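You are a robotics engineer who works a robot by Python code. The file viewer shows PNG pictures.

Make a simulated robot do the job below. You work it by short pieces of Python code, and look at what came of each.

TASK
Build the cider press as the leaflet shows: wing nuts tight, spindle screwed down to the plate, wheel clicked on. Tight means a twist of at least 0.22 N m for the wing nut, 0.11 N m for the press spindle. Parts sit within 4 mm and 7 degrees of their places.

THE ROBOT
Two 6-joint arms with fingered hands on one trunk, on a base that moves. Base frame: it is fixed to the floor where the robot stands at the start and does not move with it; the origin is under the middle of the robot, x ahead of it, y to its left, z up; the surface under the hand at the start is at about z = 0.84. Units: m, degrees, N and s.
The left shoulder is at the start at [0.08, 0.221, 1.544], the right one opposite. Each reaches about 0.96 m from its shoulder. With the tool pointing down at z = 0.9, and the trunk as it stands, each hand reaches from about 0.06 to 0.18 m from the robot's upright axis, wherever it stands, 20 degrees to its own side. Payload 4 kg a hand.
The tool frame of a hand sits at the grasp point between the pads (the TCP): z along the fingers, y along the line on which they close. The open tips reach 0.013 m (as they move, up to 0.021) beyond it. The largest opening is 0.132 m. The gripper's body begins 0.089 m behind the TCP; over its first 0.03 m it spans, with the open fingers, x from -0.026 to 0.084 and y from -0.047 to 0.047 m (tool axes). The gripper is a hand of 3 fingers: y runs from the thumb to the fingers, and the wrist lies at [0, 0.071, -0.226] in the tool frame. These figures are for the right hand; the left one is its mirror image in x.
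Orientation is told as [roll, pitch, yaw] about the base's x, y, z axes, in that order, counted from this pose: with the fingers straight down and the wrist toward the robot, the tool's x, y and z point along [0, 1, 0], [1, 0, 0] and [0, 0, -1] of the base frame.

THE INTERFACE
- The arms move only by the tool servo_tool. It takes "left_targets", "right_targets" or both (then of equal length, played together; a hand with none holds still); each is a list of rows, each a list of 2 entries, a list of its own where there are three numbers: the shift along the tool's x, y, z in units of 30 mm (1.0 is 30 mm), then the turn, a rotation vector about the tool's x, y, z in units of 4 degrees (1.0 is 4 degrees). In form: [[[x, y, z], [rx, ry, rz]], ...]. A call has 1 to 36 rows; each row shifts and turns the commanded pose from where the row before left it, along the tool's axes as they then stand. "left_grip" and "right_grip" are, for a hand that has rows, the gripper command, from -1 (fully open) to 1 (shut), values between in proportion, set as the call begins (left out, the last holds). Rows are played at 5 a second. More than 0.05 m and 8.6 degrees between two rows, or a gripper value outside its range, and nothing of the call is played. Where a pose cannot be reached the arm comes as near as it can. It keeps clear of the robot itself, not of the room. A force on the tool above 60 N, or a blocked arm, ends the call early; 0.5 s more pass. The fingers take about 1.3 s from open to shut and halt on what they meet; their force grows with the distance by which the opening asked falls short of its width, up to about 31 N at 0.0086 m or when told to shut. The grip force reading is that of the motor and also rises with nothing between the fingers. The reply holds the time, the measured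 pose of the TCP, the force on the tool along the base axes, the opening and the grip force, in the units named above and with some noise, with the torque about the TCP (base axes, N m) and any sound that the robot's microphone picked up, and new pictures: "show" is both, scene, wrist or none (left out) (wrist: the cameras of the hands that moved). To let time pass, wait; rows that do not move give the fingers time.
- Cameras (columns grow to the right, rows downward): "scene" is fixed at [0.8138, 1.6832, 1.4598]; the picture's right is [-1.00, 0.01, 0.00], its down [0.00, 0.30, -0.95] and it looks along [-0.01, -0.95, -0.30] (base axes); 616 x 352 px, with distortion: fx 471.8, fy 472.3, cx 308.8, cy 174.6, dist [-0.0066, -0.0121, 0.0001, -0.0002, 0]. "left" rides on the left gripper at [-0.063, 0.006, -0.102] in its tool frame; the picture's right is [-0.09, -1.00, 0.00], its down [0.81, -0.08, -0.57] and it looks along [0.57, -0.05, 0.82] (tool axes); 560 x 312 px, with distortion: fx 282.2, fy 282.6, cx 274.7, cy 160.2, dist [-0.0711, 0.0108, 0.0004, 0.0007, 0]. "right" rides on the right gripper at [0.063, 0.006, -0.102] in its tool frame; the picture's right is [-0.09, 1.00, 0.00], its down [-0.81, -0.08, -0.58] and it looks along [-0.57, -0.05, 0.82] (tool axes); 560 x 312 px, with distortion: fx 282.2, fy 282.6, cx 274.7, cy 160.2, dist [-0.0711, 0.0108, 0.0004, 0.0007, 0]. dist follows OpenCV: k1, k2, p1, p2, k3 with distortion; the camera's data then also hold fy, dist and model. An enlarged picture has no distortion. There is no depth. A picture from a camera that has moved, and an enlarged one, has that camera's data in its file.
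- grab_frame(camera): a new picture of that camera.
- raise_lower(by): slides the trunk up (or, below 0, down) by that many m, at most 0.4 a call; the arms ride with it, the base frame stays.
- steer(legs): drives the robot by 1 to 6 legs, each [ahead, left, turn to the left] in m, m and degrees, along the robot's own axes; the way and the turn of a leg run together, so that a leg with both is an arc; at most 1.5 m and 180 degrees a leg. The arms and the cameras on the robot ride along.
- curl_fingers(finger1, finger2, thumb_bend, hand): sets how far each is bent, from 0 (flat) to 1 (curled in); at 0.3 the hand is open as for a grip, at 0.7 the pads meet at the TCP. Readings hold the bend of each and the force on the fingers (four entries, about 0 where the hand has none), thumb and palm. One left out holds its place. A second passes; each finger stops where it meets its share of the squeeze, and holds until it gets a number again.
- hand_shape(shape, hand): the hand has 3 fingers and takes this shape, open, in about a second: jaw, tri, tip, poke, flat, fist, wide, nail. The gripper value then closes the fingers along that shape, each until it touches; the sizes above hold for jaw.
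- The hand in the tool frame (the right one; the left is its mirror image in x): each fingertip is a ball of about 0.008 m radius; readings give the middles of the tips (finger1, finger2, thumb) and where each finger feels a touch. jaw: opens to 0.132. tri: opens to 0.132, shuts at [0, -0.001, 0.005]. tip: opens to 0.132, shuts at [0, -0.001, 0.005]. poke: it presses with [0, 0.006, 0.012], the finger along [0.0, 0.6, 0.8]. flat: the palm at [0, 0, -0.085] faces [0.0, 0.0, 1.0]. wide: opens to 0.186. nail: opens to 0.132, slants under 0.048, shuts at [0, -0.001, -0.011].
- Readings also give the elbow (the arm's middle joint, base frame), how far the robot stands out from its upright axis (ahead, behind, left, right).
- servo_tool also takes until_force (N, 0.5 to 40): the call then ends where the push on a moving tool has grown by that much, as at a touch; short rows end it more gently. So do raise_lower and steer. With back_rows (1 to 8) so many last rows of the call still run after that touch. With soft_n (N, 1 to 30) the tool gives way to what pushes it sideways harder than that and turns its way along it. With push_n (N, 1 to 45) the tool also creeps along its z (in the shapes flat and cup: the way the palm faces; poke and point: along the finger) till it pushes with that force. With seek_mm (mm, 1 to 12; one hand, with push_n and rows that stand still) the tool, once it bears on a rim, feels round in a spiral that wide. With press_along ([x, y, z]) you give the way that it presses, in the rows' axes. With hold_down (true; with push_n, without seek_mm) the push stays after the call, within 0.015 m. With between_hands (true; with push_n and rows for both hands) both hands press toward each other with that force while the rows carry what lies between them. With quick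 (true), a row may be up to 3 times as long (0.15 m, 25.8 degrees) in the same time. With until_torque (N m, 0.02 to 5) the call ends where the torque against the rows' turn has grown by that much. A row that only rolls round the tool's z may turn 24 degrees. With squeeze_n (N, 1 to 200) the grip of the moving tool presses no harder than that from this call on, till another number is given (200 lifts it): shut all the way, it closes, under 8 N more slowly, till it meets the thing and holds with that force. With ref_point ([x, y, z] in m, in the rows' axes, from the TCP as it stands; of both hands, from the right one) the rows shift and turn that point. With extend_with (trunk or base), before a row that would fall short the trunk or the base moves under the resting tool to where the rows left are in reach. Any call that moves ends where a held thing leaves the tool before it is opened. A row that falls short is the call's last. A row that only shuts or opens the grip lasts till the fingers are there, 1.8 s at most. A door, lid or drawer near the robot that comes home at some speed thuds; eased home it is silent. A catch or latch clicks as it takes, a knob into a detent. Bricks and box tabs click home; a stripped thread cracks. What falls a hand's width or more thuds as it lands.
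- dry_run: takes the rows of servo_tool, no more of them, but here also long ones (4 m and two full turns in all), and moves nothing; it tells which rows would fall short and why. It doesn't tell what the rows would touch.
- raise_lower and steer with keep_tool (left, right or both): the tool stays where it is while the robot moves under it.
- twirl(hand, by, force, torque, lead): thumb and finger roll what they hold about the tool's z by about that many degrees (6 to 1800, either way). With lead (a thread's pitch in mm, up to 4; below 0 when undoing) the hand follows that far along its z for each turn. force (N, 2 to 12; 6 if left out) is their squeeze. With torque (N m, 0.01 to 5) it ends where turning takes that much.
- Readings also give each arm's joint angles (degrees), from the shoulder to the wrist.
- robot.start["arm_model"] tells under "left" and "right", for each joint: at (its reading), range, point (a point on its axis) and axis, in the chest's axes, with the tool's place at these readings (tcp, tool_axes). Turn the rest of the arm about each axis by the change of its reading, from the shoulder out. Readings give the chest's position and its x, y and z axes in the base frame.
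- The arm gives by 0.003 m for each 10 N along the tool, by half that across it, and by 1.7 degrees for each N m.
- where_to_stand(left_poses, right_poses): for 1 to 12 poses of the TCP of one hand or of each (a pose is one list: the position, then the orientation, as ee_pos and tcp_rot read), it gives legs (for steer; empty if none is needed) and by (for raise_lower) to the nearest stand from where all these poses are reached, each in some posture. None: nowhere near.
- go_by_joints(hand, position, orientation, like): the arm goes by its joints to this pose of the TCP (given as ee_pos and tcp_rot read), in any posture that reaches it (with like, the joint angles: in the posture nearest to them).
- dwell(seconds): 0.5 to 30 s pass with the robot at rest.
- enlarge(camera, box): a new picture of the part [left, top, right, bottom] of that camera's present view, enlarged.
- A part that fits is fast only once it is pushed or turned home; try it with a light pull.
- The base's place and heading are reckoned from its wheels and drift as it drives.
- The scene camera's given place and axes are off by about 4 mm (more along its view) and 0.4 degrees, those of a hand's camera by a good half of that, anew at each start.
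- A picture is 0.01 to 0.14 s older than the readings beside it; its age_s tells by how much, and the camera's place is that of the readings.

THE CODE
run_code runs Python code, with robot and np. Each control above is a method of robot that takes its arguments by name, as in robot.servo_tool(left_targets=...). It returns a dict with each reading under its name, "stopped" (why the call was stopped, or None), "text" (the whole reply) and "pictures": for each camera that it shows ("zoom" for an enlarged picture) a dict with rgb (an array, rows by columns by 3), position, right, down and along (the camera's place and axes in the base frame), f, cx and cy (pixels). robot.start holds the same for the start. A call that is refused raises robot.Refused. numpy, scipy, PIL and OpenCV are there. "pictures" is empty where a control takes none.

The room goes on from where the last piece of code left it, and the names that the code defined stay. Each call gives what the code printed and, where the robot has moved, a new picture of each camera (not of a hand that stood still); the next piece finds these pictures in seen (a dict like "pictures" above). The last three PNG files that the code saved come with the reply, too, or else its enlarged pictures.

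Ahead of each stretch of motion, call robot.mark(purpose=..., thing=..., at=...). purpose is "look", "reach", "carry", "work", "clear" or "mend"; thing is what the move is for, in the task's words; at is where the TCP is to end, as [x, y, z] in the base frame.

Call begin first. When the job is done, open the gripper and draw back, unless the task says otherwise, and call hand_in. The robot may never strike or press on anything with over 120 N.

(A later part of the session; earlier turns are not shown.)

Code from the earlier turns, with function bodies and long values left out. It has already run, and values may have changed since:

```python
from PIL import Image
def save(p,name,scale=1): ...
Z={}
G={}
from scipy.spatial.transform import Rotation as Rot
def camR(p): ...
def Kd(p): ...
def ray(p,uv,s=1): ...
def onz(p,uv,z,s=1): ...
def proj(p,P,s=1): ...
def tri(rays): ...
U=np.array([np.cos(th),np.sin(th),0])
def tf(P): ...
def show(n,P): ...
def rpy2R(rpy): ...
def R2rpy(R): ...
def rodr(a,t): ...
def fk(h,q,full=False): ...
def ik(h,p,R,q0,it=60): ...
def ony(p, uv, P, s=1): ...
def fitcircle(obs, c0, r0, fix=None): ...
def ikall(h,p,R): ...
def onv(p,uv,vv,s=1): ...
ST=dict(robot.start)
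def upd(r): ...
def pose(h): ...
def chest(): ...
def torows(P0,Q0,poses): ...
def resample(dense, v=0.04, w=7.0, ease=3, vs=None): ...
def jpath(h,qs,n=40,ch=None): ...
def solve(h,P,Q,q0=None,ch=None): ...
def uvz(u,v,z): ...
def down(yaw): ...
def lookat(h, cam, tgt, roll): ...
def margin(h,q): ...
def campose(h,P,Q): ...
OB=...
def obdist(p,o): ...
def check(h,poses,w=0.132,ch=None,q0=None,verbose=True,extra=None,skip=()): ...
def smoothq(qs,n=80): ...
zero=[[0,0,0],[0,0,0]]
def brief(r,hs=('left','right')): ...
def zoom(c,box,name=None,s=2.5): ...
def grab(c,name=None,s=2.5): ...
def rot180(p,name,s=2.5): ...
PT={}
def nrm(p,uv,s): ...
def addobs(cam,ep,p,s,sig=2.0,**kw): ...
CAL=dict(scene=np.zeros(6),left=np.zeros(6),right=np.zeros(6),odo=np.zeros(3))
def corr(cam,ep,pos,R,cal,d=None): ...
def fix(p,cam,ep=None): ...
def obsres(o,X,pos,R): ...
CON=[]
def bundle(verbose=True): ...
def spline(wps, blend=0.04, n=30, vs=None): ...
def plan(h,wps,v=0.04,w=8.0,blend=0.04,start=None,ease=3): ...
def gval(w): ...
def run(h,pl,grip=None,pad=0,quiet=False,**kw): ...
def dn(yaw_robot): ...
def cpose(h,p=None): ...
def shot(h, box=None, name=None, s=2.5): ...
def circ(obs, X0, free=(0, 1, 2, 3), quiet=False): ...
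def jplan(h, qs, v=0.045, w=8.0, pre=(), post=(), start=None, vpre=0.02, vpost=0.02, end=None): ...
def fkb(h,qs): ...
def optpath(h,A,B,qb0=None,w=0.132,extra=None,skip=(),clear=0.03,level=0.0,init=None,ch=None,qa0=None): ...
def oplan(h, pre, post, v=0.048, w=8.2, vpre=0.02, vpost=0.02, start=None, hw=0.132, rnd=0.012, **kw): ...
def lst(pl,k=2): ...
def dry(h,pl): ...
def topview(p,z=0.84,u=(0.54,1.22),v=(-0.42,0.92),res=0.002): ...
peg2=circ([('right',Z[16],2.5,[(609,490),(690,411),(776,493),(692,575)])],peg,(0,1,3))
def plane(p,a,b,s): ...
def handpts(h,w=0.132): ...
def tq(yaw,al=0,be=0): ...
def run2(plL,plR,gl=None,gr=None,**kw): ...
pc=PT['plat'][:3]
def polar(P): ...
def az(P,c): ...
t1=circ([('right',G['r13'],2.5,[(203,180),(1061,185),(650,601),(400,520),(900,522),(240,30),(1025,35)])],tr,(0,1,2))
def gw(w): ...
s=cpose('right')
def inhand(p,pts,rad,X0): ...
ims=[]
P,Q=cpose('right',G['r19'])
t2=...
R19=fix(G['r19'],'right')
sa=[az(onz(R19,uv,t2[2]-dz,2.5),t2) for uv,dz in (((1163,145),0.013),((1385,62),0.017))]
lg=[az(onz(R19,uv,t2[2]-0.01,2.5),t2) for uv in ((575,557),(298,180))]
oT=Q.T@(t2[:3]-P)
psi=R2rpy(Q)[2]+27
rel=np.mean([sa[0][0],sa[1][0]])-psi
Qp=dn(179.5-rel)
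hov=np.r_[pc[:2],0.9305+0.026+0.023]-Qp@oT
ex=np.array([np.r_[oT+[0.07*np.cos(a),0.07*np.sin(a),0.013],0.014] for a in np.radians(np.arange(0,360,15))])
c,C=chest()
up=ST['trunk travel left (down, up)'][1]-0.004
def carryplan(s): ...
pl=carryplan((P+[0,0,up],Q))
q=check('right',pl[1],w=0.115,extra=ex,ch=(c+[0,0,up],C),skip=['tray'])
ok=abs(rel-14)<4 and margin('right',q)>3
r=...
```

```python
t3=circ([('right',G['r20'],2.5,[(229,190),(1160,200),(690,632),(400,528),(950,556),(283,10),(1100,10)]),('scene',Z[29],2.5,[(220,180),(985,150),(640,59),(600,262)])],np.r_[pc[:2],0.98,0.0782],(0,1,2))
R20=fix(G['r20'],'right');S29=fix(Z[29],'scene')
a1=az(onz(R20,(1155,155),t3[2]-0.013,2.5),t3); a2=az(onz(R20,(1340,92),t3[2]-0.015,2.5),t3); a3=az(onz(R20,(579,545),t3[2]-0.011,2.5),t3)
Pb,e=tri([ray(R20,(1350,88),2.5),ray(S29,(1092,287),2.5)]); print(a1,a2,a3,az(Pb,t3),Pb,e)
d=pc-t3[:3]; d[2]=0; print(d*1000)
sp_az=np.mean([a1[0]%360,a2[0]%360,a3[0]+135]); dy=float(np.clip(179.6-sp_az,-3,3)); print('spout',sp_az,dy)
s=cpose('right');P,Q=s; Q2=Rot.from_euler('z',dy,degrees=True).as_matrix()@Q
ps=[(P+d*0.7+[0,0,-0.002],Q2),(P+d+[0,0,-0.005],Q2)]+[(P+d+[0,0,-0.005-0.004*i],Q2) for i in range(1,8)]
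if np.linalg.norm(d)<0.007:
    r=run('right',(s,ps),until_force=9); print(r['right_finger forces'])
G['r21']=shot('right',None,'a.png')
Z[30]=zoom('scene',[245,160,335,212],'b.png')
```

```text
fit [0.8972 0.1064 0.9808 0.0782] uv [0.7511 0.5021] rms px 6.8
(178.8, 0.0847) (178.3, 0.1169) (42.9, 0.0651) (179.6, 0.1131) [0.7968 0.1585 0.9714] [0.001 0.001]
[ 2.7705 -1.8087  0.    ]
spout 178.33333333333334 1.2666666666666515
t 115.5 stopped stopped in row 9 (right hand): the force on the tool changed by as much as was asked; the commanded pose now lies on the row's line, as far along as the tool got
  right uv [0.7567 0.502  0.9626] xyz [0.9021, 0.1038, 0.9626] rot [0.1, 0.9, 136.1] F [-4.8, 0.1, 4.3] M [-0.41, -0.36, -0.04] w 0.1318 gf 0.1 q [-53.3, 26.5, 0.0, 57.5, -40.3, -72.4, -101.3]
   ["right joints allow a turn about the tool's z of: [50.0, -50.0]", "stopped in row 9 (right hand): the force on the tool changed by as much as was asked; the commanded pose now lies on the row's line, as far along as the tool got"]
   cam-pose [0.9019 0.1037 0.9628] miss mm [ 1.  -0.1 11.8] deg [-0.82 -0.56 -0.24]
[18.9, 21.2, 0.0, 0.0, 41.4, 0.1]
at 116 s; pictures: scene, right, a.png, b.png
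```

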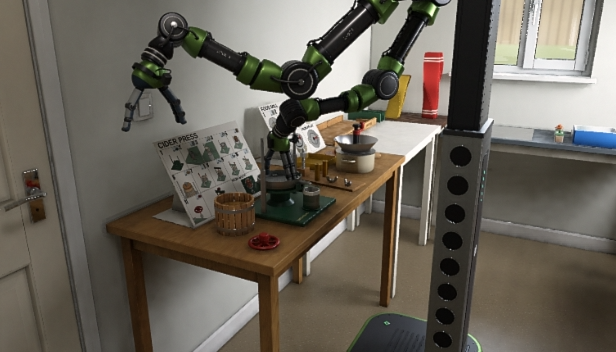

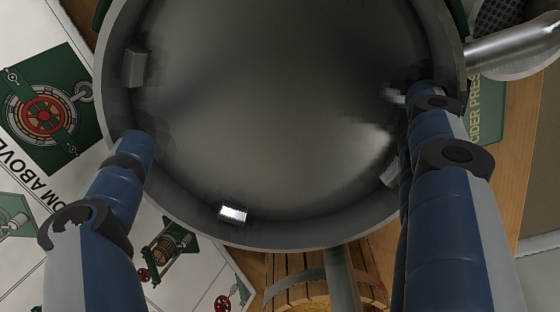

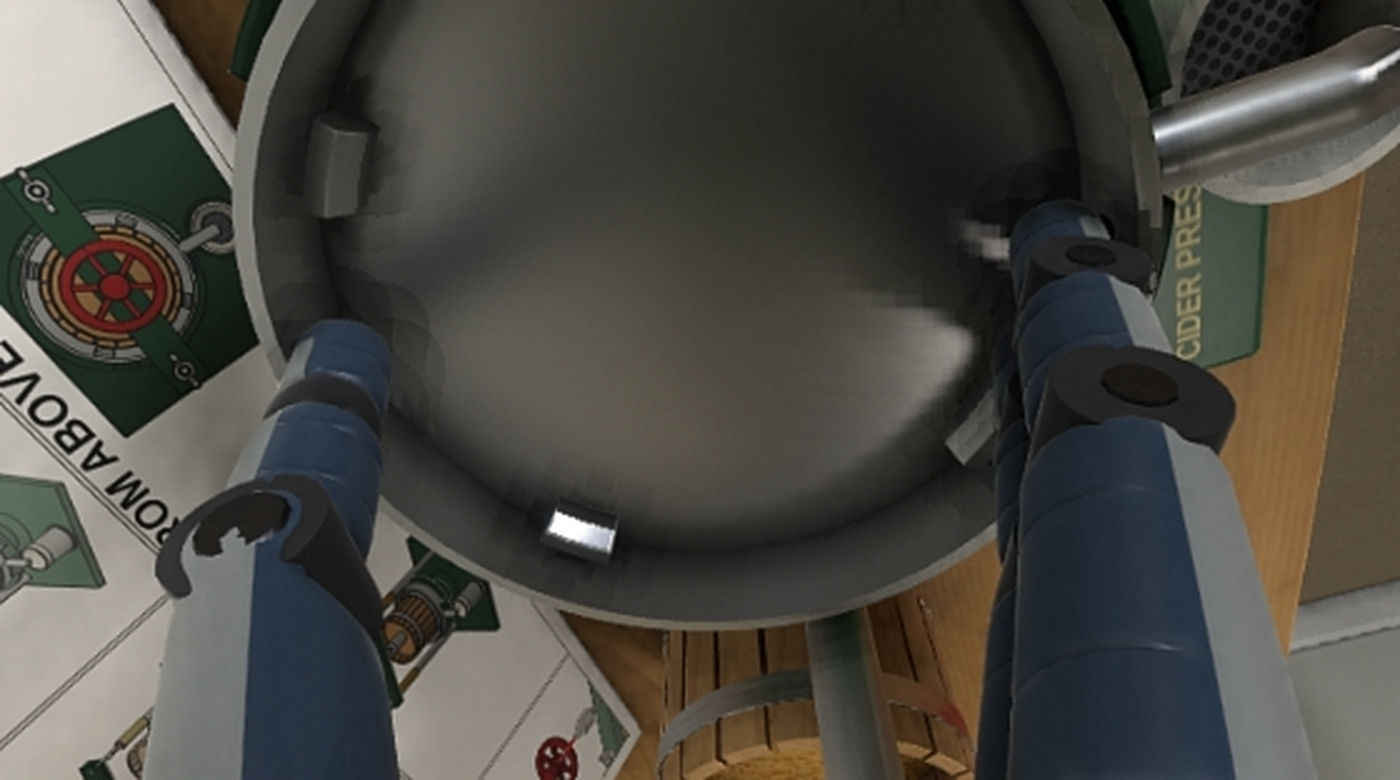

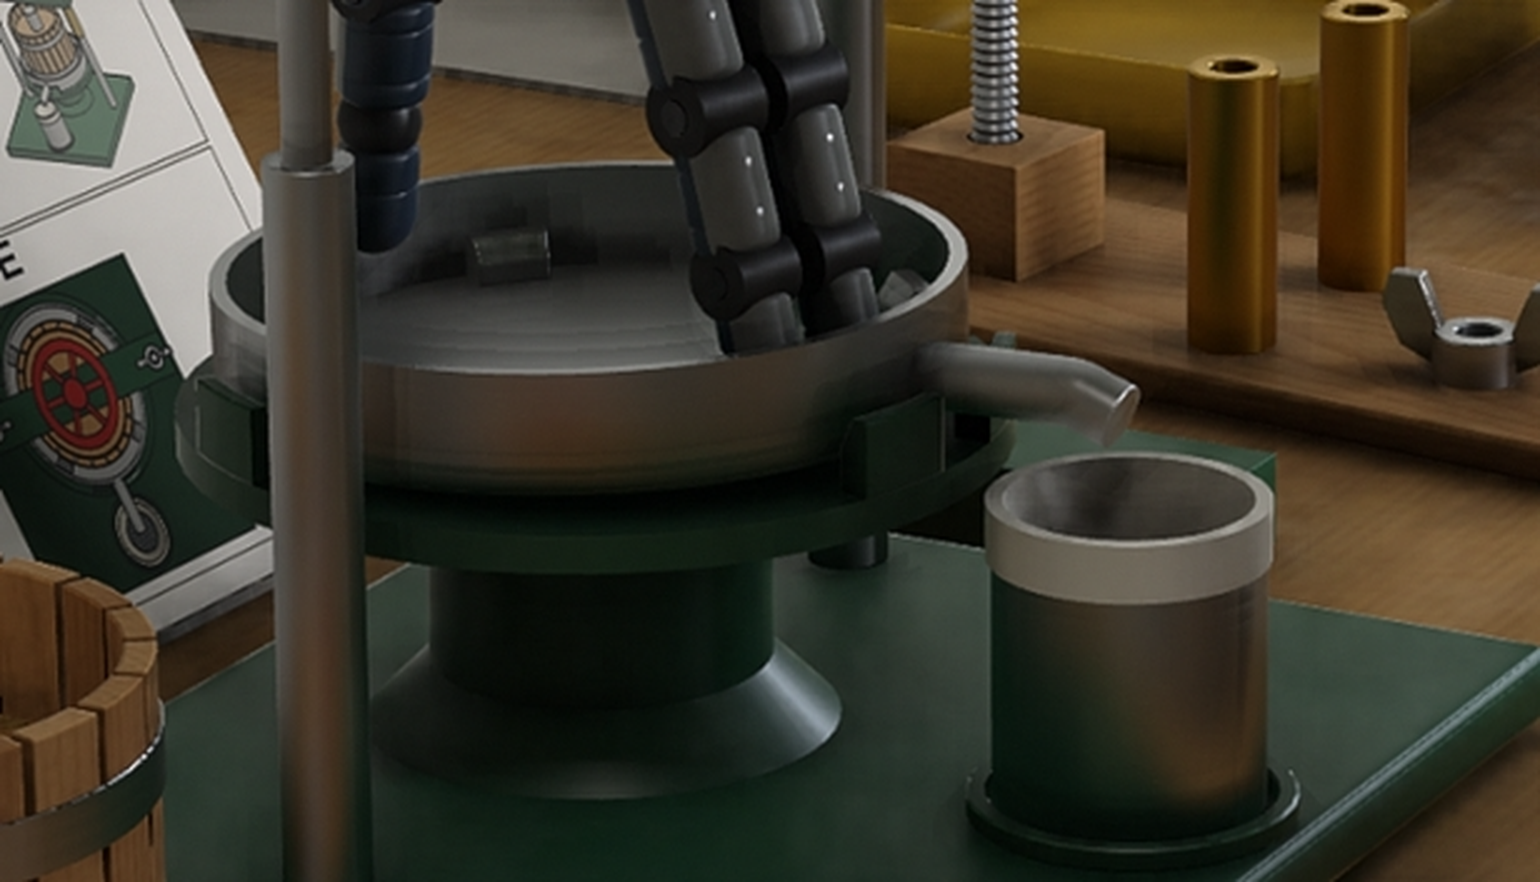

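```python
s=cpose('right');P,Q=s
piv=P+Q@np.array([0,-0.076,0.03]); axs=np.cross([0,0,1.],Q[:,1]); axs/=np.linalg.norm(axs)
ps=[]
for a in (0.8,1.6,2.3,2.9):
    Rr=Rot.from_rotvec(np.radians(a)*axs).as_matrix(); ps.append((piv+Rr@(P-piv)+np.array([-0.0015,0,0.0005])*a/2.9,Rr@Q))
print((ps[-1][0]-P)*1000)
r=run('right',(s,ps),until_force=8)
Z[30]=zoom('scene',[245,160,335,212],'a.png')
robot.mark(purpose='clear',thing='juice tray',at=(P+[0,0,0.04]).tolist())
r=upd(robot.servo_tool(right_targets=[zero]*3,right_grip=gw(0.085))); brief(r,('right',)); print(r['right_fingertips'],r['right_finger forces'],r['right_bend'])
Z[31]=zoom('scene',[245,160,335,212],'b.png')
G['r22']=shot('right',None,'c.png')
```

```text
[-2.487   0.9482 -3.402 ]
t 119.6 stopped None
  right uv [0.7552 0.502  0.961 ] xyz [0.9008, 0.1044, 0.961] rot [-0.1, 2.9, 136.3] F [0.4, -0.6, 5.6] M [-0.02, -0.05, 0.03] w 0.1318 gf 0.0 q [-54.2, 25.9, 0.0, 57.5, -42.6, -71.9, -99.6]
   ["right joints allow a turn about the tool's z of: [50.0, -50.0]"]
   cam-pose [0.9002 0.1048 0.9607] miss mm [ 1.5 -0.6  1.1] deg [0.65 0.46 0.2 ]
t 120.9 stopped None
  right uv [0.7551 0.5011 0.958 ] xyz [0.9003, 0.1037, 0.958] rot [0.0, 2.8, 136.3] F [-0.9, 0.2, -0.4] M [0.02, 0.03, 0.03] w 0.0846 gf 0.0 q [-54.2, 25.8, 0.0, 57.3, -42.6, -71.7, -99.4]
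   ["right joints allow a turn about the tool's z of: [50.0, -50.0]"]
[[0.0122, 0.0501, 0.0062], [-0.0122, 0.0502, 0.0059], [-0.0004, -0.0498, 0.0051]] [0.0, 0.0, 0.0, 0.0, 0.1, 0.1] [0.44, 0.44, 0.44]
at 121 s; pictures: scene, right, a.png, b.png, c.png
```

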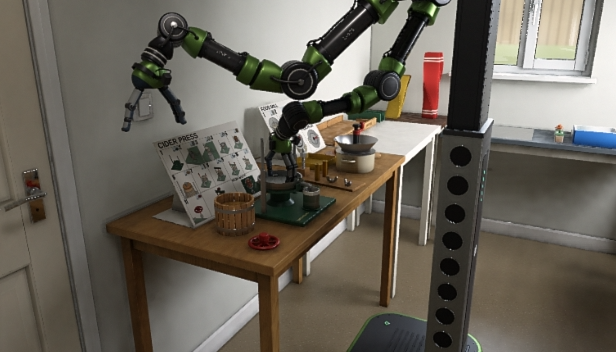

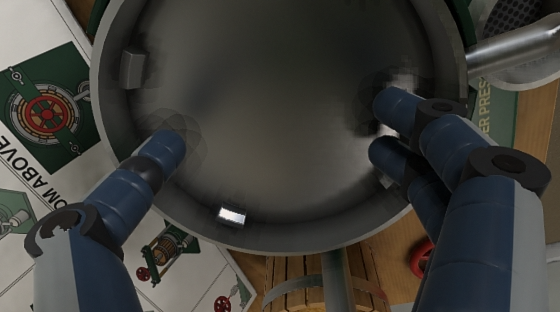

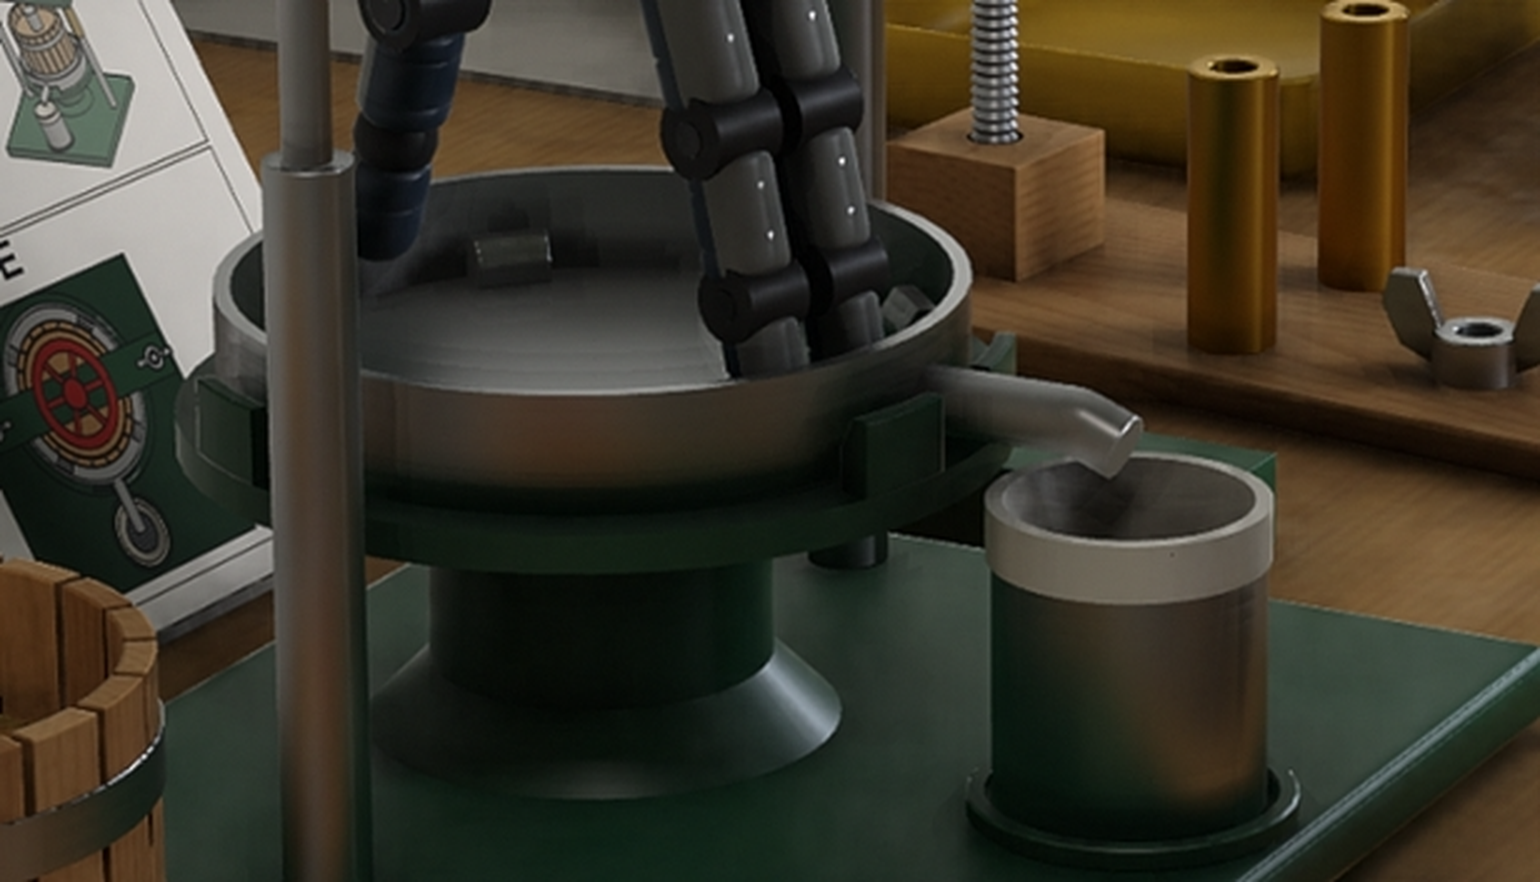

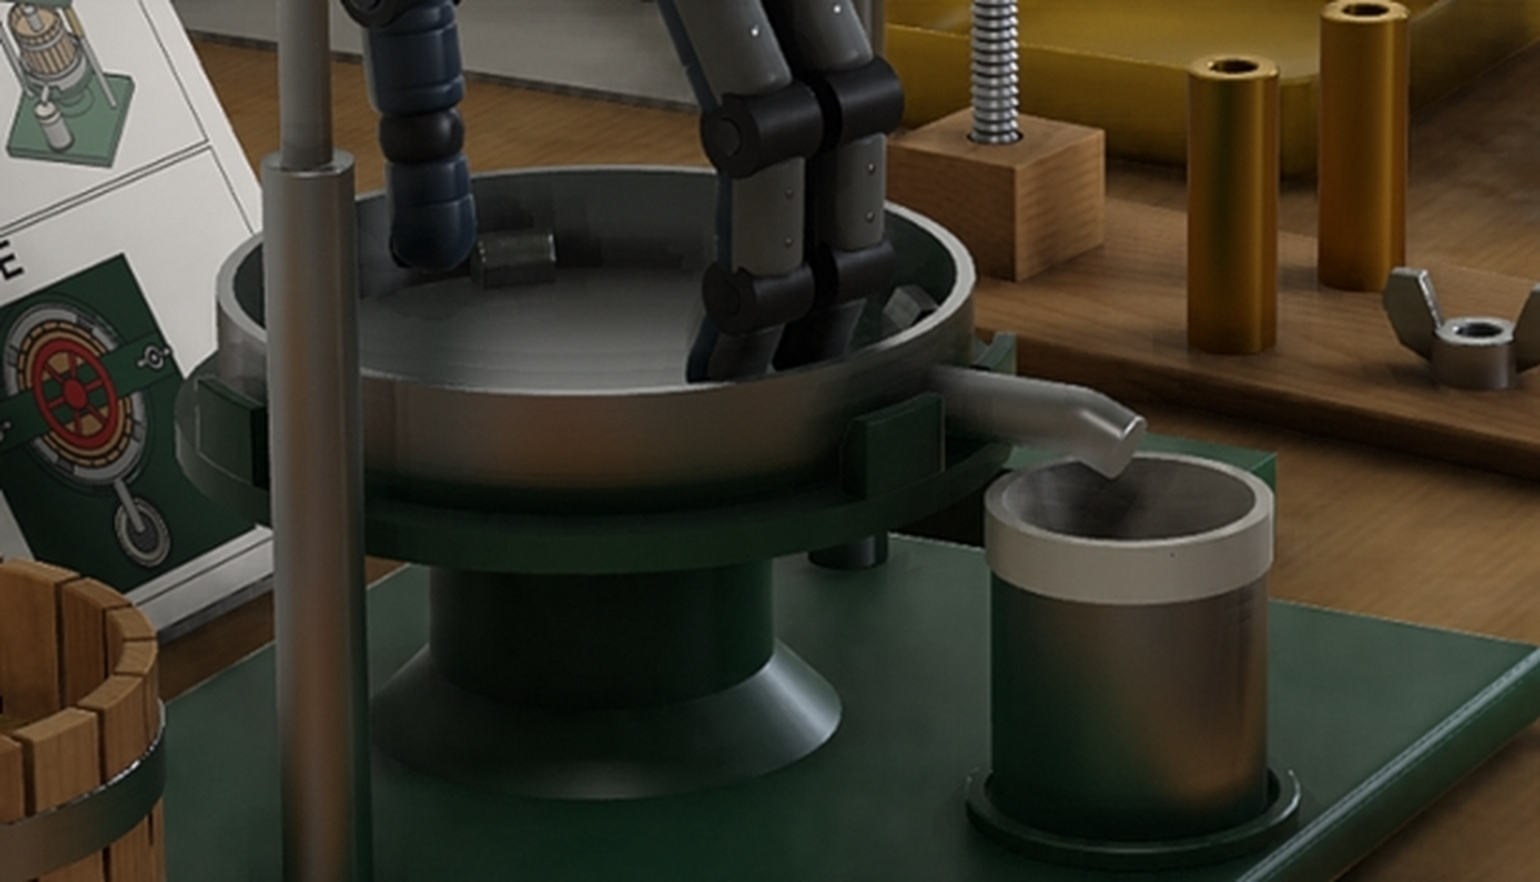

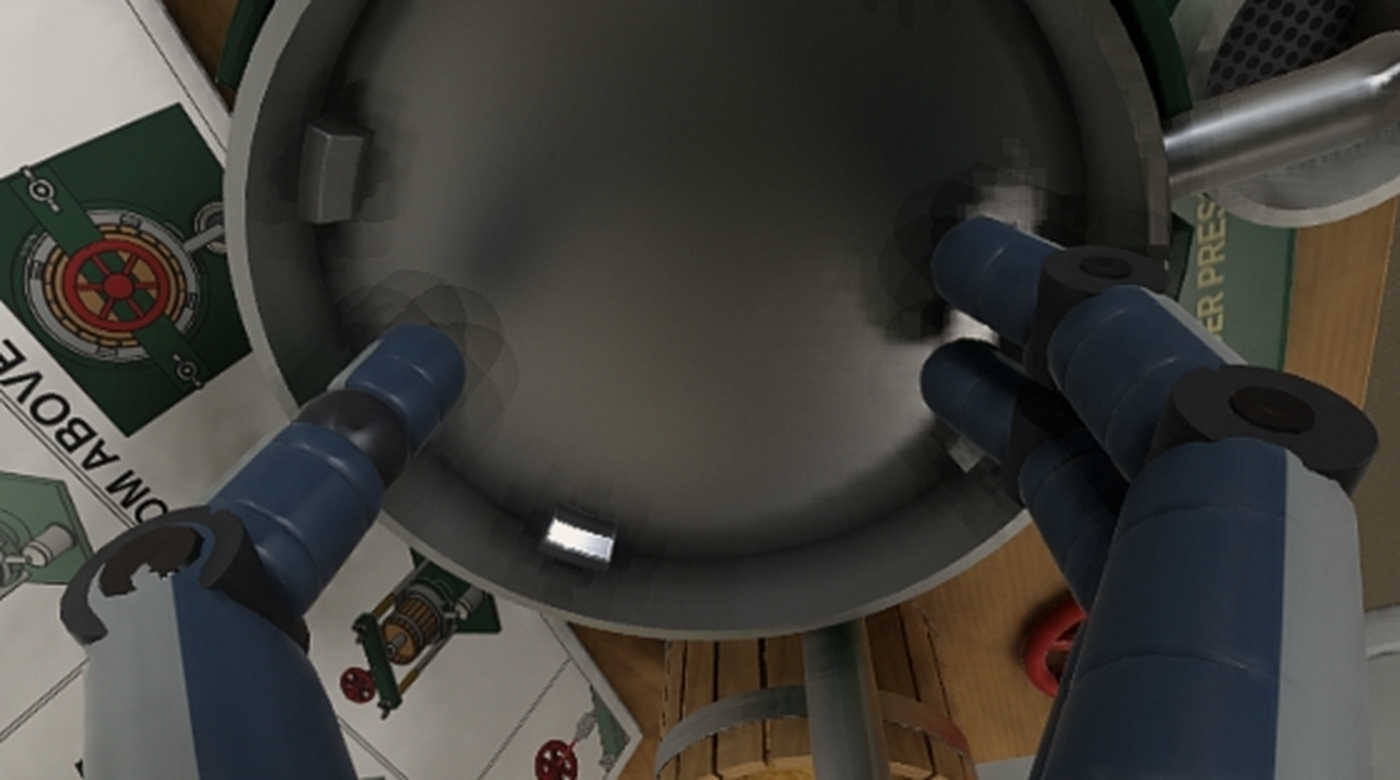

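```python
Z[32]=shot('left',[10,0,170,100],'a.png')
Z[33]=zoom('scene',[200,185,290,240],'b.png')
```

```text
at 121 s; pictures: a.png, b.png
```

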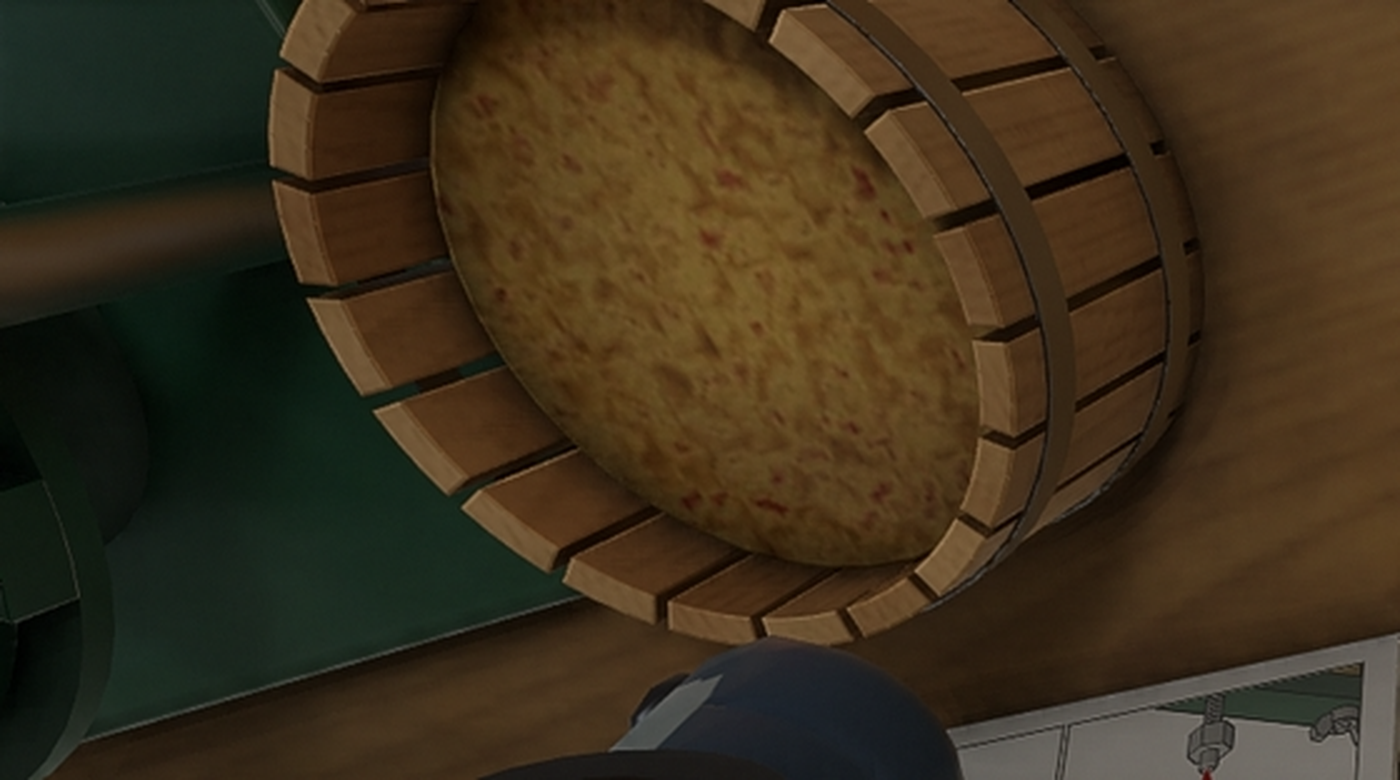

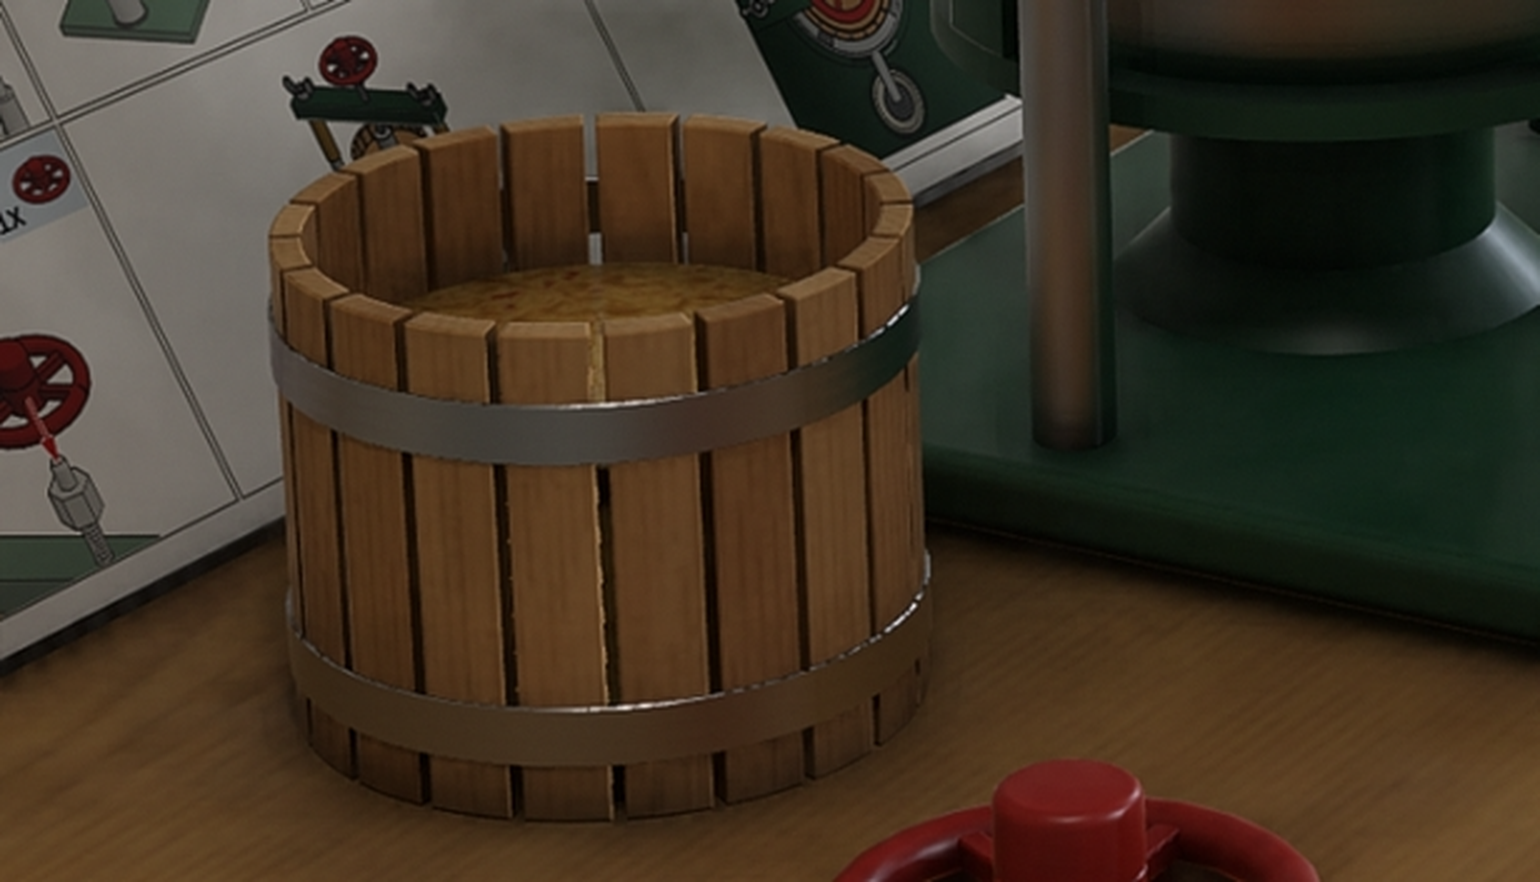

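```python
PT['bask']=np.r_[1.037,.278,.94,.062]; PT['trayS']=np.r_[pc[:2],.957,.078]
addobs('left',1,Z[32],2.5,bask=[(268,130),(285,235),(335,345),(410,460),(510,548),(610,605),(715,638),(810,644),(1016,385),(990,275),(932,165)])
addobs('scene',0,Z[33],2.5,bask=[(268,232),(914,212),(635,113),(545,117),(720,117),(545,337),(650,333),(445,332),(745,316)])
addobs('left',1,G['l2'],2.5,bask=[(524,180),(810,185),(665,326),(670,41),(565,278),(770,280)])
addobs('right',1,G['r22'],2.5,trayS=[(224,190),(1170,200),(690,641),(400,540),(950,567),(280,10),(1107,10)])
addobs('scene',0,Z[31],2.5,trayS=[(216,290),(976,268),(600,167),(600,396)])
CON.append(lambda X:(X['trayS'][3]-X['tray'][3])/0.0002)
bundle(False)
for n in('bask','trayS','plat','shL','shR','wtop'): print(n,PT[n],tf(PT[n][:3]))
for k in CAL: print(k,(CAL[k]*1000).round(1))
bk=PT['bask'].copy()
print('inner',circ([('left',Z[32],2.5,[(313,130),(325,235),(365,335),(435,440),(978,385),(960,280),(905,175)])],bk,(3,)))
print('pulp',circ([('left',Z[32],2.5,[(432,150),(470,300),(580,450),(740,553),(860,567)])],np.r_[bk[:2],.91,.0555],(2,)))
print('hoop',circ([('scene',Z[33],2.5,[(267,300),(921,280),(590,405)])],np.r_[bk[:2],.925,.063],(2,3)), circ([('scene',Z[33],2.5,[(590,465)])],np.r_[bk[:2],.915,.063],(2,)))
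OB.pop('tray',None); OB.update(plat=('cyl',0.7544,0.5018,0.085,0.958),spout=('cyl',0.65,0.5025,0.025,0.952),basket=('cyl',*tf(bk[:3])[:2],0.064,bk[2]),plate=('cyl',0.7022,-0.2926,0.055,0.853),peg=('cyl',0.7022,-0.2926,0.015,0.887))
for yaw in (-45,-60,-75,-90):
    print(yaw); check('left',[(np.r_[bk[:2],bk[2]-0.008],dn(yaw))],w=0.15,skip=['basket'],q0=[20,10,0,80,-40,-90,-90])
```

```text
bask [1.0344 0.286  0.9397 0.0624] [0.7918 0.7244 0.9397]
trayS [0.8995 0.1049 0.956  0.0781] [0.7538 0.5018 0.956 ]
plat [0.9002 0.1046 0.9305 0.0867] [0.7546 0.5019 0.9305]
shL [0.9493 0.1994 1.0093] [0.7553 0.6086 1.0093]
shR [0.8505 0.0097 1.0094] [0.7534 0.3948 1.0094]
wtop [0.9332 0.4034 0.8719] [0.6484 0.7831 0.8719]
scene [-0.2  1.3  1.9 -2.4  1.1 -1.6]
left [ 0.9 -0.1 -0.9 -2.8  0.   2.6]
right [ 0.9 -1.  -0.1  0.2 -1.1 -1.8]
odo [-4.5 -3.4 -0.7]
fit [1.0344 0.286  0.9397 0.0559] uv [0.7918 0.7244] rms px 2.4
inner [1.0344 0.286  0.9397 0.0559]
fit [1.0344 0.286  0.9106 0.0555] uv [0.7918 0.7244] rms px 3.7
pulp [1.0344 0.286  0.9106 0.0555]
fit [1.0344 0.286  0.9262 0.0634] uv [0.7918 0.7244] rms px 0.2
fit [1.0344 0.286  0.8885 0.063 ] uv [0.7918 0.7244] rms px 10.3
hoop [1.0344 0.286  0.9262 0.0634] [1.0344 0.286  0.8885 0.063 ]
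-45
left 1 rows; ik err 0.0000 margin 13 jump 28 q [  16.   21.    0.   61.  -35. -102.  -62.] [('postL', (0.019, 0)), ('leaf1', (0.052, 0)), ('wheel', (0.055, 0)), ('base', (0.058, 0)), ('table', (0.078, 0))]
-60
left 1 rows; ik err 0.0002 margin 21 jump 15 q [ 15.  17.   0.  66. -39. -94. -75.] [('postL', (0.013, 0)), ('base', (0.055, 0)), ('plat', (0.066, 0)), ('leaf1', (0.066, 0)), ('wheel', (0.067, 0))]
-75
left 1 rows; ik err 0.0000 margin 29 jump 9 q [ 15.  14.   0.  71. -40. -86. -87.] [('postL', (0.004, 0)), ('plat', (0.053, 0)), ('base', (0.054, 0)), ('table', (0.078, 0)), ('leaf1', (0.082, 0))]
-90
left 1 rows; ik err 0.0000 margin 38 jump 13 q [ 15.  11.   0.  75. -40. -77. -99.] [('postL', (0.002, 0)), ('plat', (0.048, 0)), ('base', (0.054, 0)), ('table', (0.078, 0)), ('leaf1', (0.1, 0))]
at 121 s; pictures: none, as the robot has not moved
```

```python
R7=fix(G['r7'],'right');S8=fix(Z[8],'scene')
kn,e=tri([ray(R7,(1260,88),2.5),ray(S8,(926,109),2.5)]); show('knob',kn); print(e)
fu=circ([('right',G['r7'],2.5,[(1040,60),(1090,200),(1240,262),(1380,232)]),('scene',Z[8],2.5,[(503,358),(1168,372),(860,441),(760,292)])],[.58,-.42,.97,.105])
OB.update(mill=('cyl',*tf(fu[:3])[:2],fu[3],fu[2]),crank=('cyl',*tf(kn)[:2],0.014,kn[2]+0.002),hub=('cyl',*tf(fu[:3])[:2],0.02,1.05),handle=('cyl',0.71,-0.20,0.035,0.915))
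pg=peg2.copy(); print(pg)
for yaw in (40,50,60,70,80,90):
    print(yaw,end=' '); check('right',[(np.r_[pg[:2],0.879],dn(yaw))],w=0.06,skip=['peg','plate','table'],q0=[42,30,0,50,-36,-80,-100])
```

```text
knob           [ 0.5526 -0.4262  1.0417]  uv [ 0.6859 -0.1289  1.0417]
[0.0014 0.0014]
fit [ 0.5861 -0.3633  0.9787  0.0982] uv [ 0.6871 -0.0577] rms px 1.2
[ 0.4931 -0.5793  0.8867  0.0149]
40 right 1 rows; ik err 0.0001 margin 32 jump 33 q [ 41.  31.   0.  34. -41. -77. -67.] [('handle', (0.01, 0)), ('mill', (0.062, 0)), ('crank', (0.07, 0)), ('hub', (0.105, 0)), ('leaf2', (0.245, 0))]
50 right 1 rows; ik err 0.0000 margin 39 jump 24 q [ 40.  27.   0.  41. -42. -73. -76.] [('handle', (0.003, 0)), ('crank', (0.061, 0)), ('mill', (0.07, 0)), ('hub', (0.095, 0)), ('leaf2', (0.249, 0))]
60 right 1 rows; ik err 0.0000 margin 44 jump 15 q [ 41.  24.   0.  46. -43. -68. -85.] [('handle', (-0.001, 0)), ('crank', (0.053, 0)), ('mill', (0.071, 0)), ('hub', (0.087, 0)), ('leaf2', (0.255, 0))]
70 right 1 rows; ik err 0.0000 margin 48 jump 17 q [ 41.  21.   0.  50. -42. -63. -94.] [('handle', (-0.003, 0)), ('crank', (0.047, 0)), ('mill', (0.067, 0)), ('hub', (0.083, 0)), ('leaf2', (0.261, 0))]
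80 right 1 rows; ik err 0.0000 margin 52 jump 23 q [  42.   19.    0.   54.  -41.  -57. -104.] [('handle', (-0.002, 0)), ('crank', (0.044, 0)), ('mill', (0.066, 0)), ('hub', (0.081, 0)), ('leaf2', (0.268, 0))]
90 right 1 rows; ik err 0.0000 margin 55 jump 29 q [  43.   17.    0.   57.  -37.  -51. -115.] [('handle', (-0.002, 0)), ('crank', (0.041, 0)), ('mill', (0.066, 0)), ('hub', (0.082, 0)), ('leaf2', (0.275, 0))]
at 121 s; pictures: none, as the robot has not moved
```

```python
show('h',onz(R7,(925,25),0.905,2.5));show('h',onz(R7,(950,115),0.905,2.5))
hh=tf((onz(R7,(925,25),0.905,2.5)+onz(R7,(950,115),0.905,2.5))/2); OB['handle']=('cyl',hh[0],hh[1]+0.03,0.04,0.915)
def armpts(h,P,Q,q,w):
    c,C=chest(); q,e=solve(h,P,Q,q); jp=fk(h,q,True)[2]@C.T+c; hp=handpts(h,w)
    pts=[np.r_[jp[2]*(1-t)+jp[4]*t,0.055] for t in np.linspace(0,1,8)]+[np.r_[jp[1]*(1-t)+jp[2]*t,0.06] for t in np.linspace(0,1,8)]
    return np.vstack([np.c_[hp[:,:3]@Q.T+P,hp[:,3]],pts]),q
def apart(pL,pR):
    qL=ST['left_joint angles'];qR=ST['right_joint angles'];out=[]
    for i in range(max(len(pL),len(pR))):
        a,qL=armpts('left',*pL[min(i,len(pL)-1)],qL,0.13); b,qR=armpts('right',*pR[min(i,len(pR)-1)],qR,0.1)
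        out.append((np.linalg.norm(a[:,None,:3]-b[None,:,:3],axis=2)-a[:,None,3]-b[None,:,3]).min())
    print('apart',np.round(out,2))
s=cpose('right');P,Q=s
Qg=dn(70); gp=np.r_[pg[:2],0.879]
plR=oplan('right',[(P+[0,0,0.035],Q)],[(gp+[0,0,0.075],Qg)],hw=0.07,qb0=[41,21,0,50,-42,-63,-94],clear=0.04,init=-0.12*U+[0,0,0.09],skip=['basket','wall','leaf1','leaf2','wheel'])
check('right',plR[1],w=0.07); lst(plR,3); dry('right',plR)
Qb=dn(-55); gb=np.r_[bk[:2],0.933]
plL=oplan('left',[],[(gb+[0,0,0.075],Qb),(gb+[0,0,0.04],Qb)],hw=0.16,qb0=[15,17,0,66,-39,-94,-75],clear=0.04,v=0.03,w=6,skip=['mill','crank','hub','handle','plate','peg','leaf2','slA','slB','spindle'])
plL=(plL[0],[plL[0]]*4+plL[1])
check('left',plL[1],w=0.16); lst(plL,3); dry('left',plL)
apart(plL[1],plR[1])
```

```text
h              [ 0.5228 -0.4566  0.905 ]  uv [ 0.6731 -0.1695  0.905 ]
h              [ 0.5578 -0.4722  0.905 ]  uv [ 0.7113 -0.1675  0.905 ]
right 24 rows; ik err 0.0001 margin 12 jump 13 q [  41.   17.    0.   70.  -38.  -74. -105.] [('plat', (-0.01, 0)), ('postR', (0.024, 0)), ('spout', (0.026, 0)), ('mill', (0.039, 19)), ('crank', (0.039, 19))]
    [0.754 0.502 0.965] [  0.   3. 163.]
    [0.721 0.494 1.009] [  1.   4. 161.]
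    [0.627 0.401 1.03 ] [ -0.   6. 147.]
    [0.614 0.26  1.032] [ -2.   4. 134.]
    [0.609 0.119 1.042] [ -1.  -0. 120.]
    [ 0.603 -0.023  1.048] [ -1.  -2. 105.]
    [ 0.604 -0.164  1.035] [-1. -2. 92.]
    [ 0.669 -0.271  0.98 ] [-1. -2. 76.]
    [ 0.702 -0.292  0.954] [ 0.  0. 70.]
dry: ['every row is in reach']
left 19 rows; ik err 0.0002 margin 8 jump 7 q [  16.   17.    0.   73.  -39. -103.  -75.] [('basket', (0.028, 18)), ('postL', (0.042, 16)), ('plat', (0.07, 18)), ('leaf1', (0.079, 18)), ('base', (0.095, 18))]
    [0.849 0.97  1.22 ] [  -0.    0. -110.]
    [0.849 0.97  1.22 ] [  -0.    0. -110.]
    [0.839 0.926 1.182] [  -0.    0. -100.]
    [0.824 0.859 1.124] [ -0.  -0. -85.]
    [0.808 0.793 1.067] [ -0.  -0. -70.]
    [0.793 0.728 1.011] [ -0.  -0. -56.]
    [0.792 0.724 0.973] [  0.   0. -55.]
    [0.792 0.724 0.973] [  0.   0. -55.]
dry: ['every row is in reach']
apart [0.12 0.12 0.11 0.09 0.08 0.08 0.1  0.13 0.16 0.19 0.22 0.26 0.3  0.32 0.32 0.32 0.32 0.32 0.32 0.32 0.32 0.32 0.32 0.32]
at 121 s; pictures: scene
```

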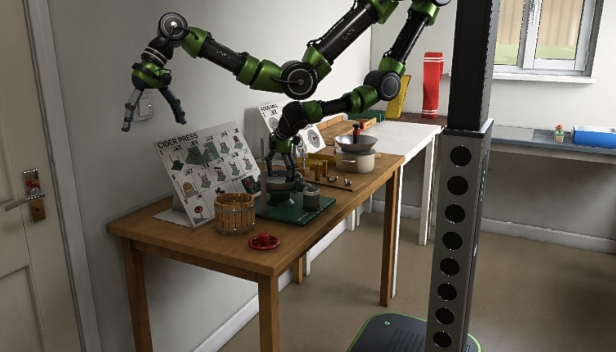

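```python
robot.mark(purpose='reach',thing='basket',at=gb.tolist())
r=upd(robot.hand_shape(shape='wide',hand='left'))
r=run2(plL,plR,gl=gw(0.152),gr=gw(0.055)); print(r['left_fingertips'])
G['l3']=shot('left',None,'a.png')
Z[34]=shot('right',[170,0,390,150],'b.png')
```

```text
t 127.8 stopped None
  left uv [0.7912 0.7245 0.9737] xyz [1.0339, 0.2863, 0.9737] rot [-0.2, 0.2, -81.9] F [-0.2, -0.4, 0.4] M [-0.01, 0.04, 0.0] w 0.152 gf 0.0 q [16.0, 16.7, 0.0, 74.3, -38.6, -102.9, -75.7]
  right uv [ 0.7033 -0.2928  0.9521] xyz [0.4937, -0.5802, 0.9521] rot [-0.2, -0.4, 43.3] F [-1.2, -0.2, 0.5] M [-0.04, 0.0, 0.01] w 0.0543 gf 0.0 q [41.2, 16.3, 0.0, 71.2, -37.9, -74.3, -105.3]
   ["left joints allow a turn about the tool's z of: [90.0, -20.0]", "right joints allow a turn about the tool's z of: [290.0, -50.0]"]
   miss left [-0.4 -0.2  0.6]
   miss right [ 0.  -0.5 -2.7]
[[-0.0124, 0.0839, -0.0002], [0.0115, 0.0839, -0.0005], [0.0001, -0.085, -0.0019]]
at 128 s; pictures: scene, right, left, a.png, b.png
```

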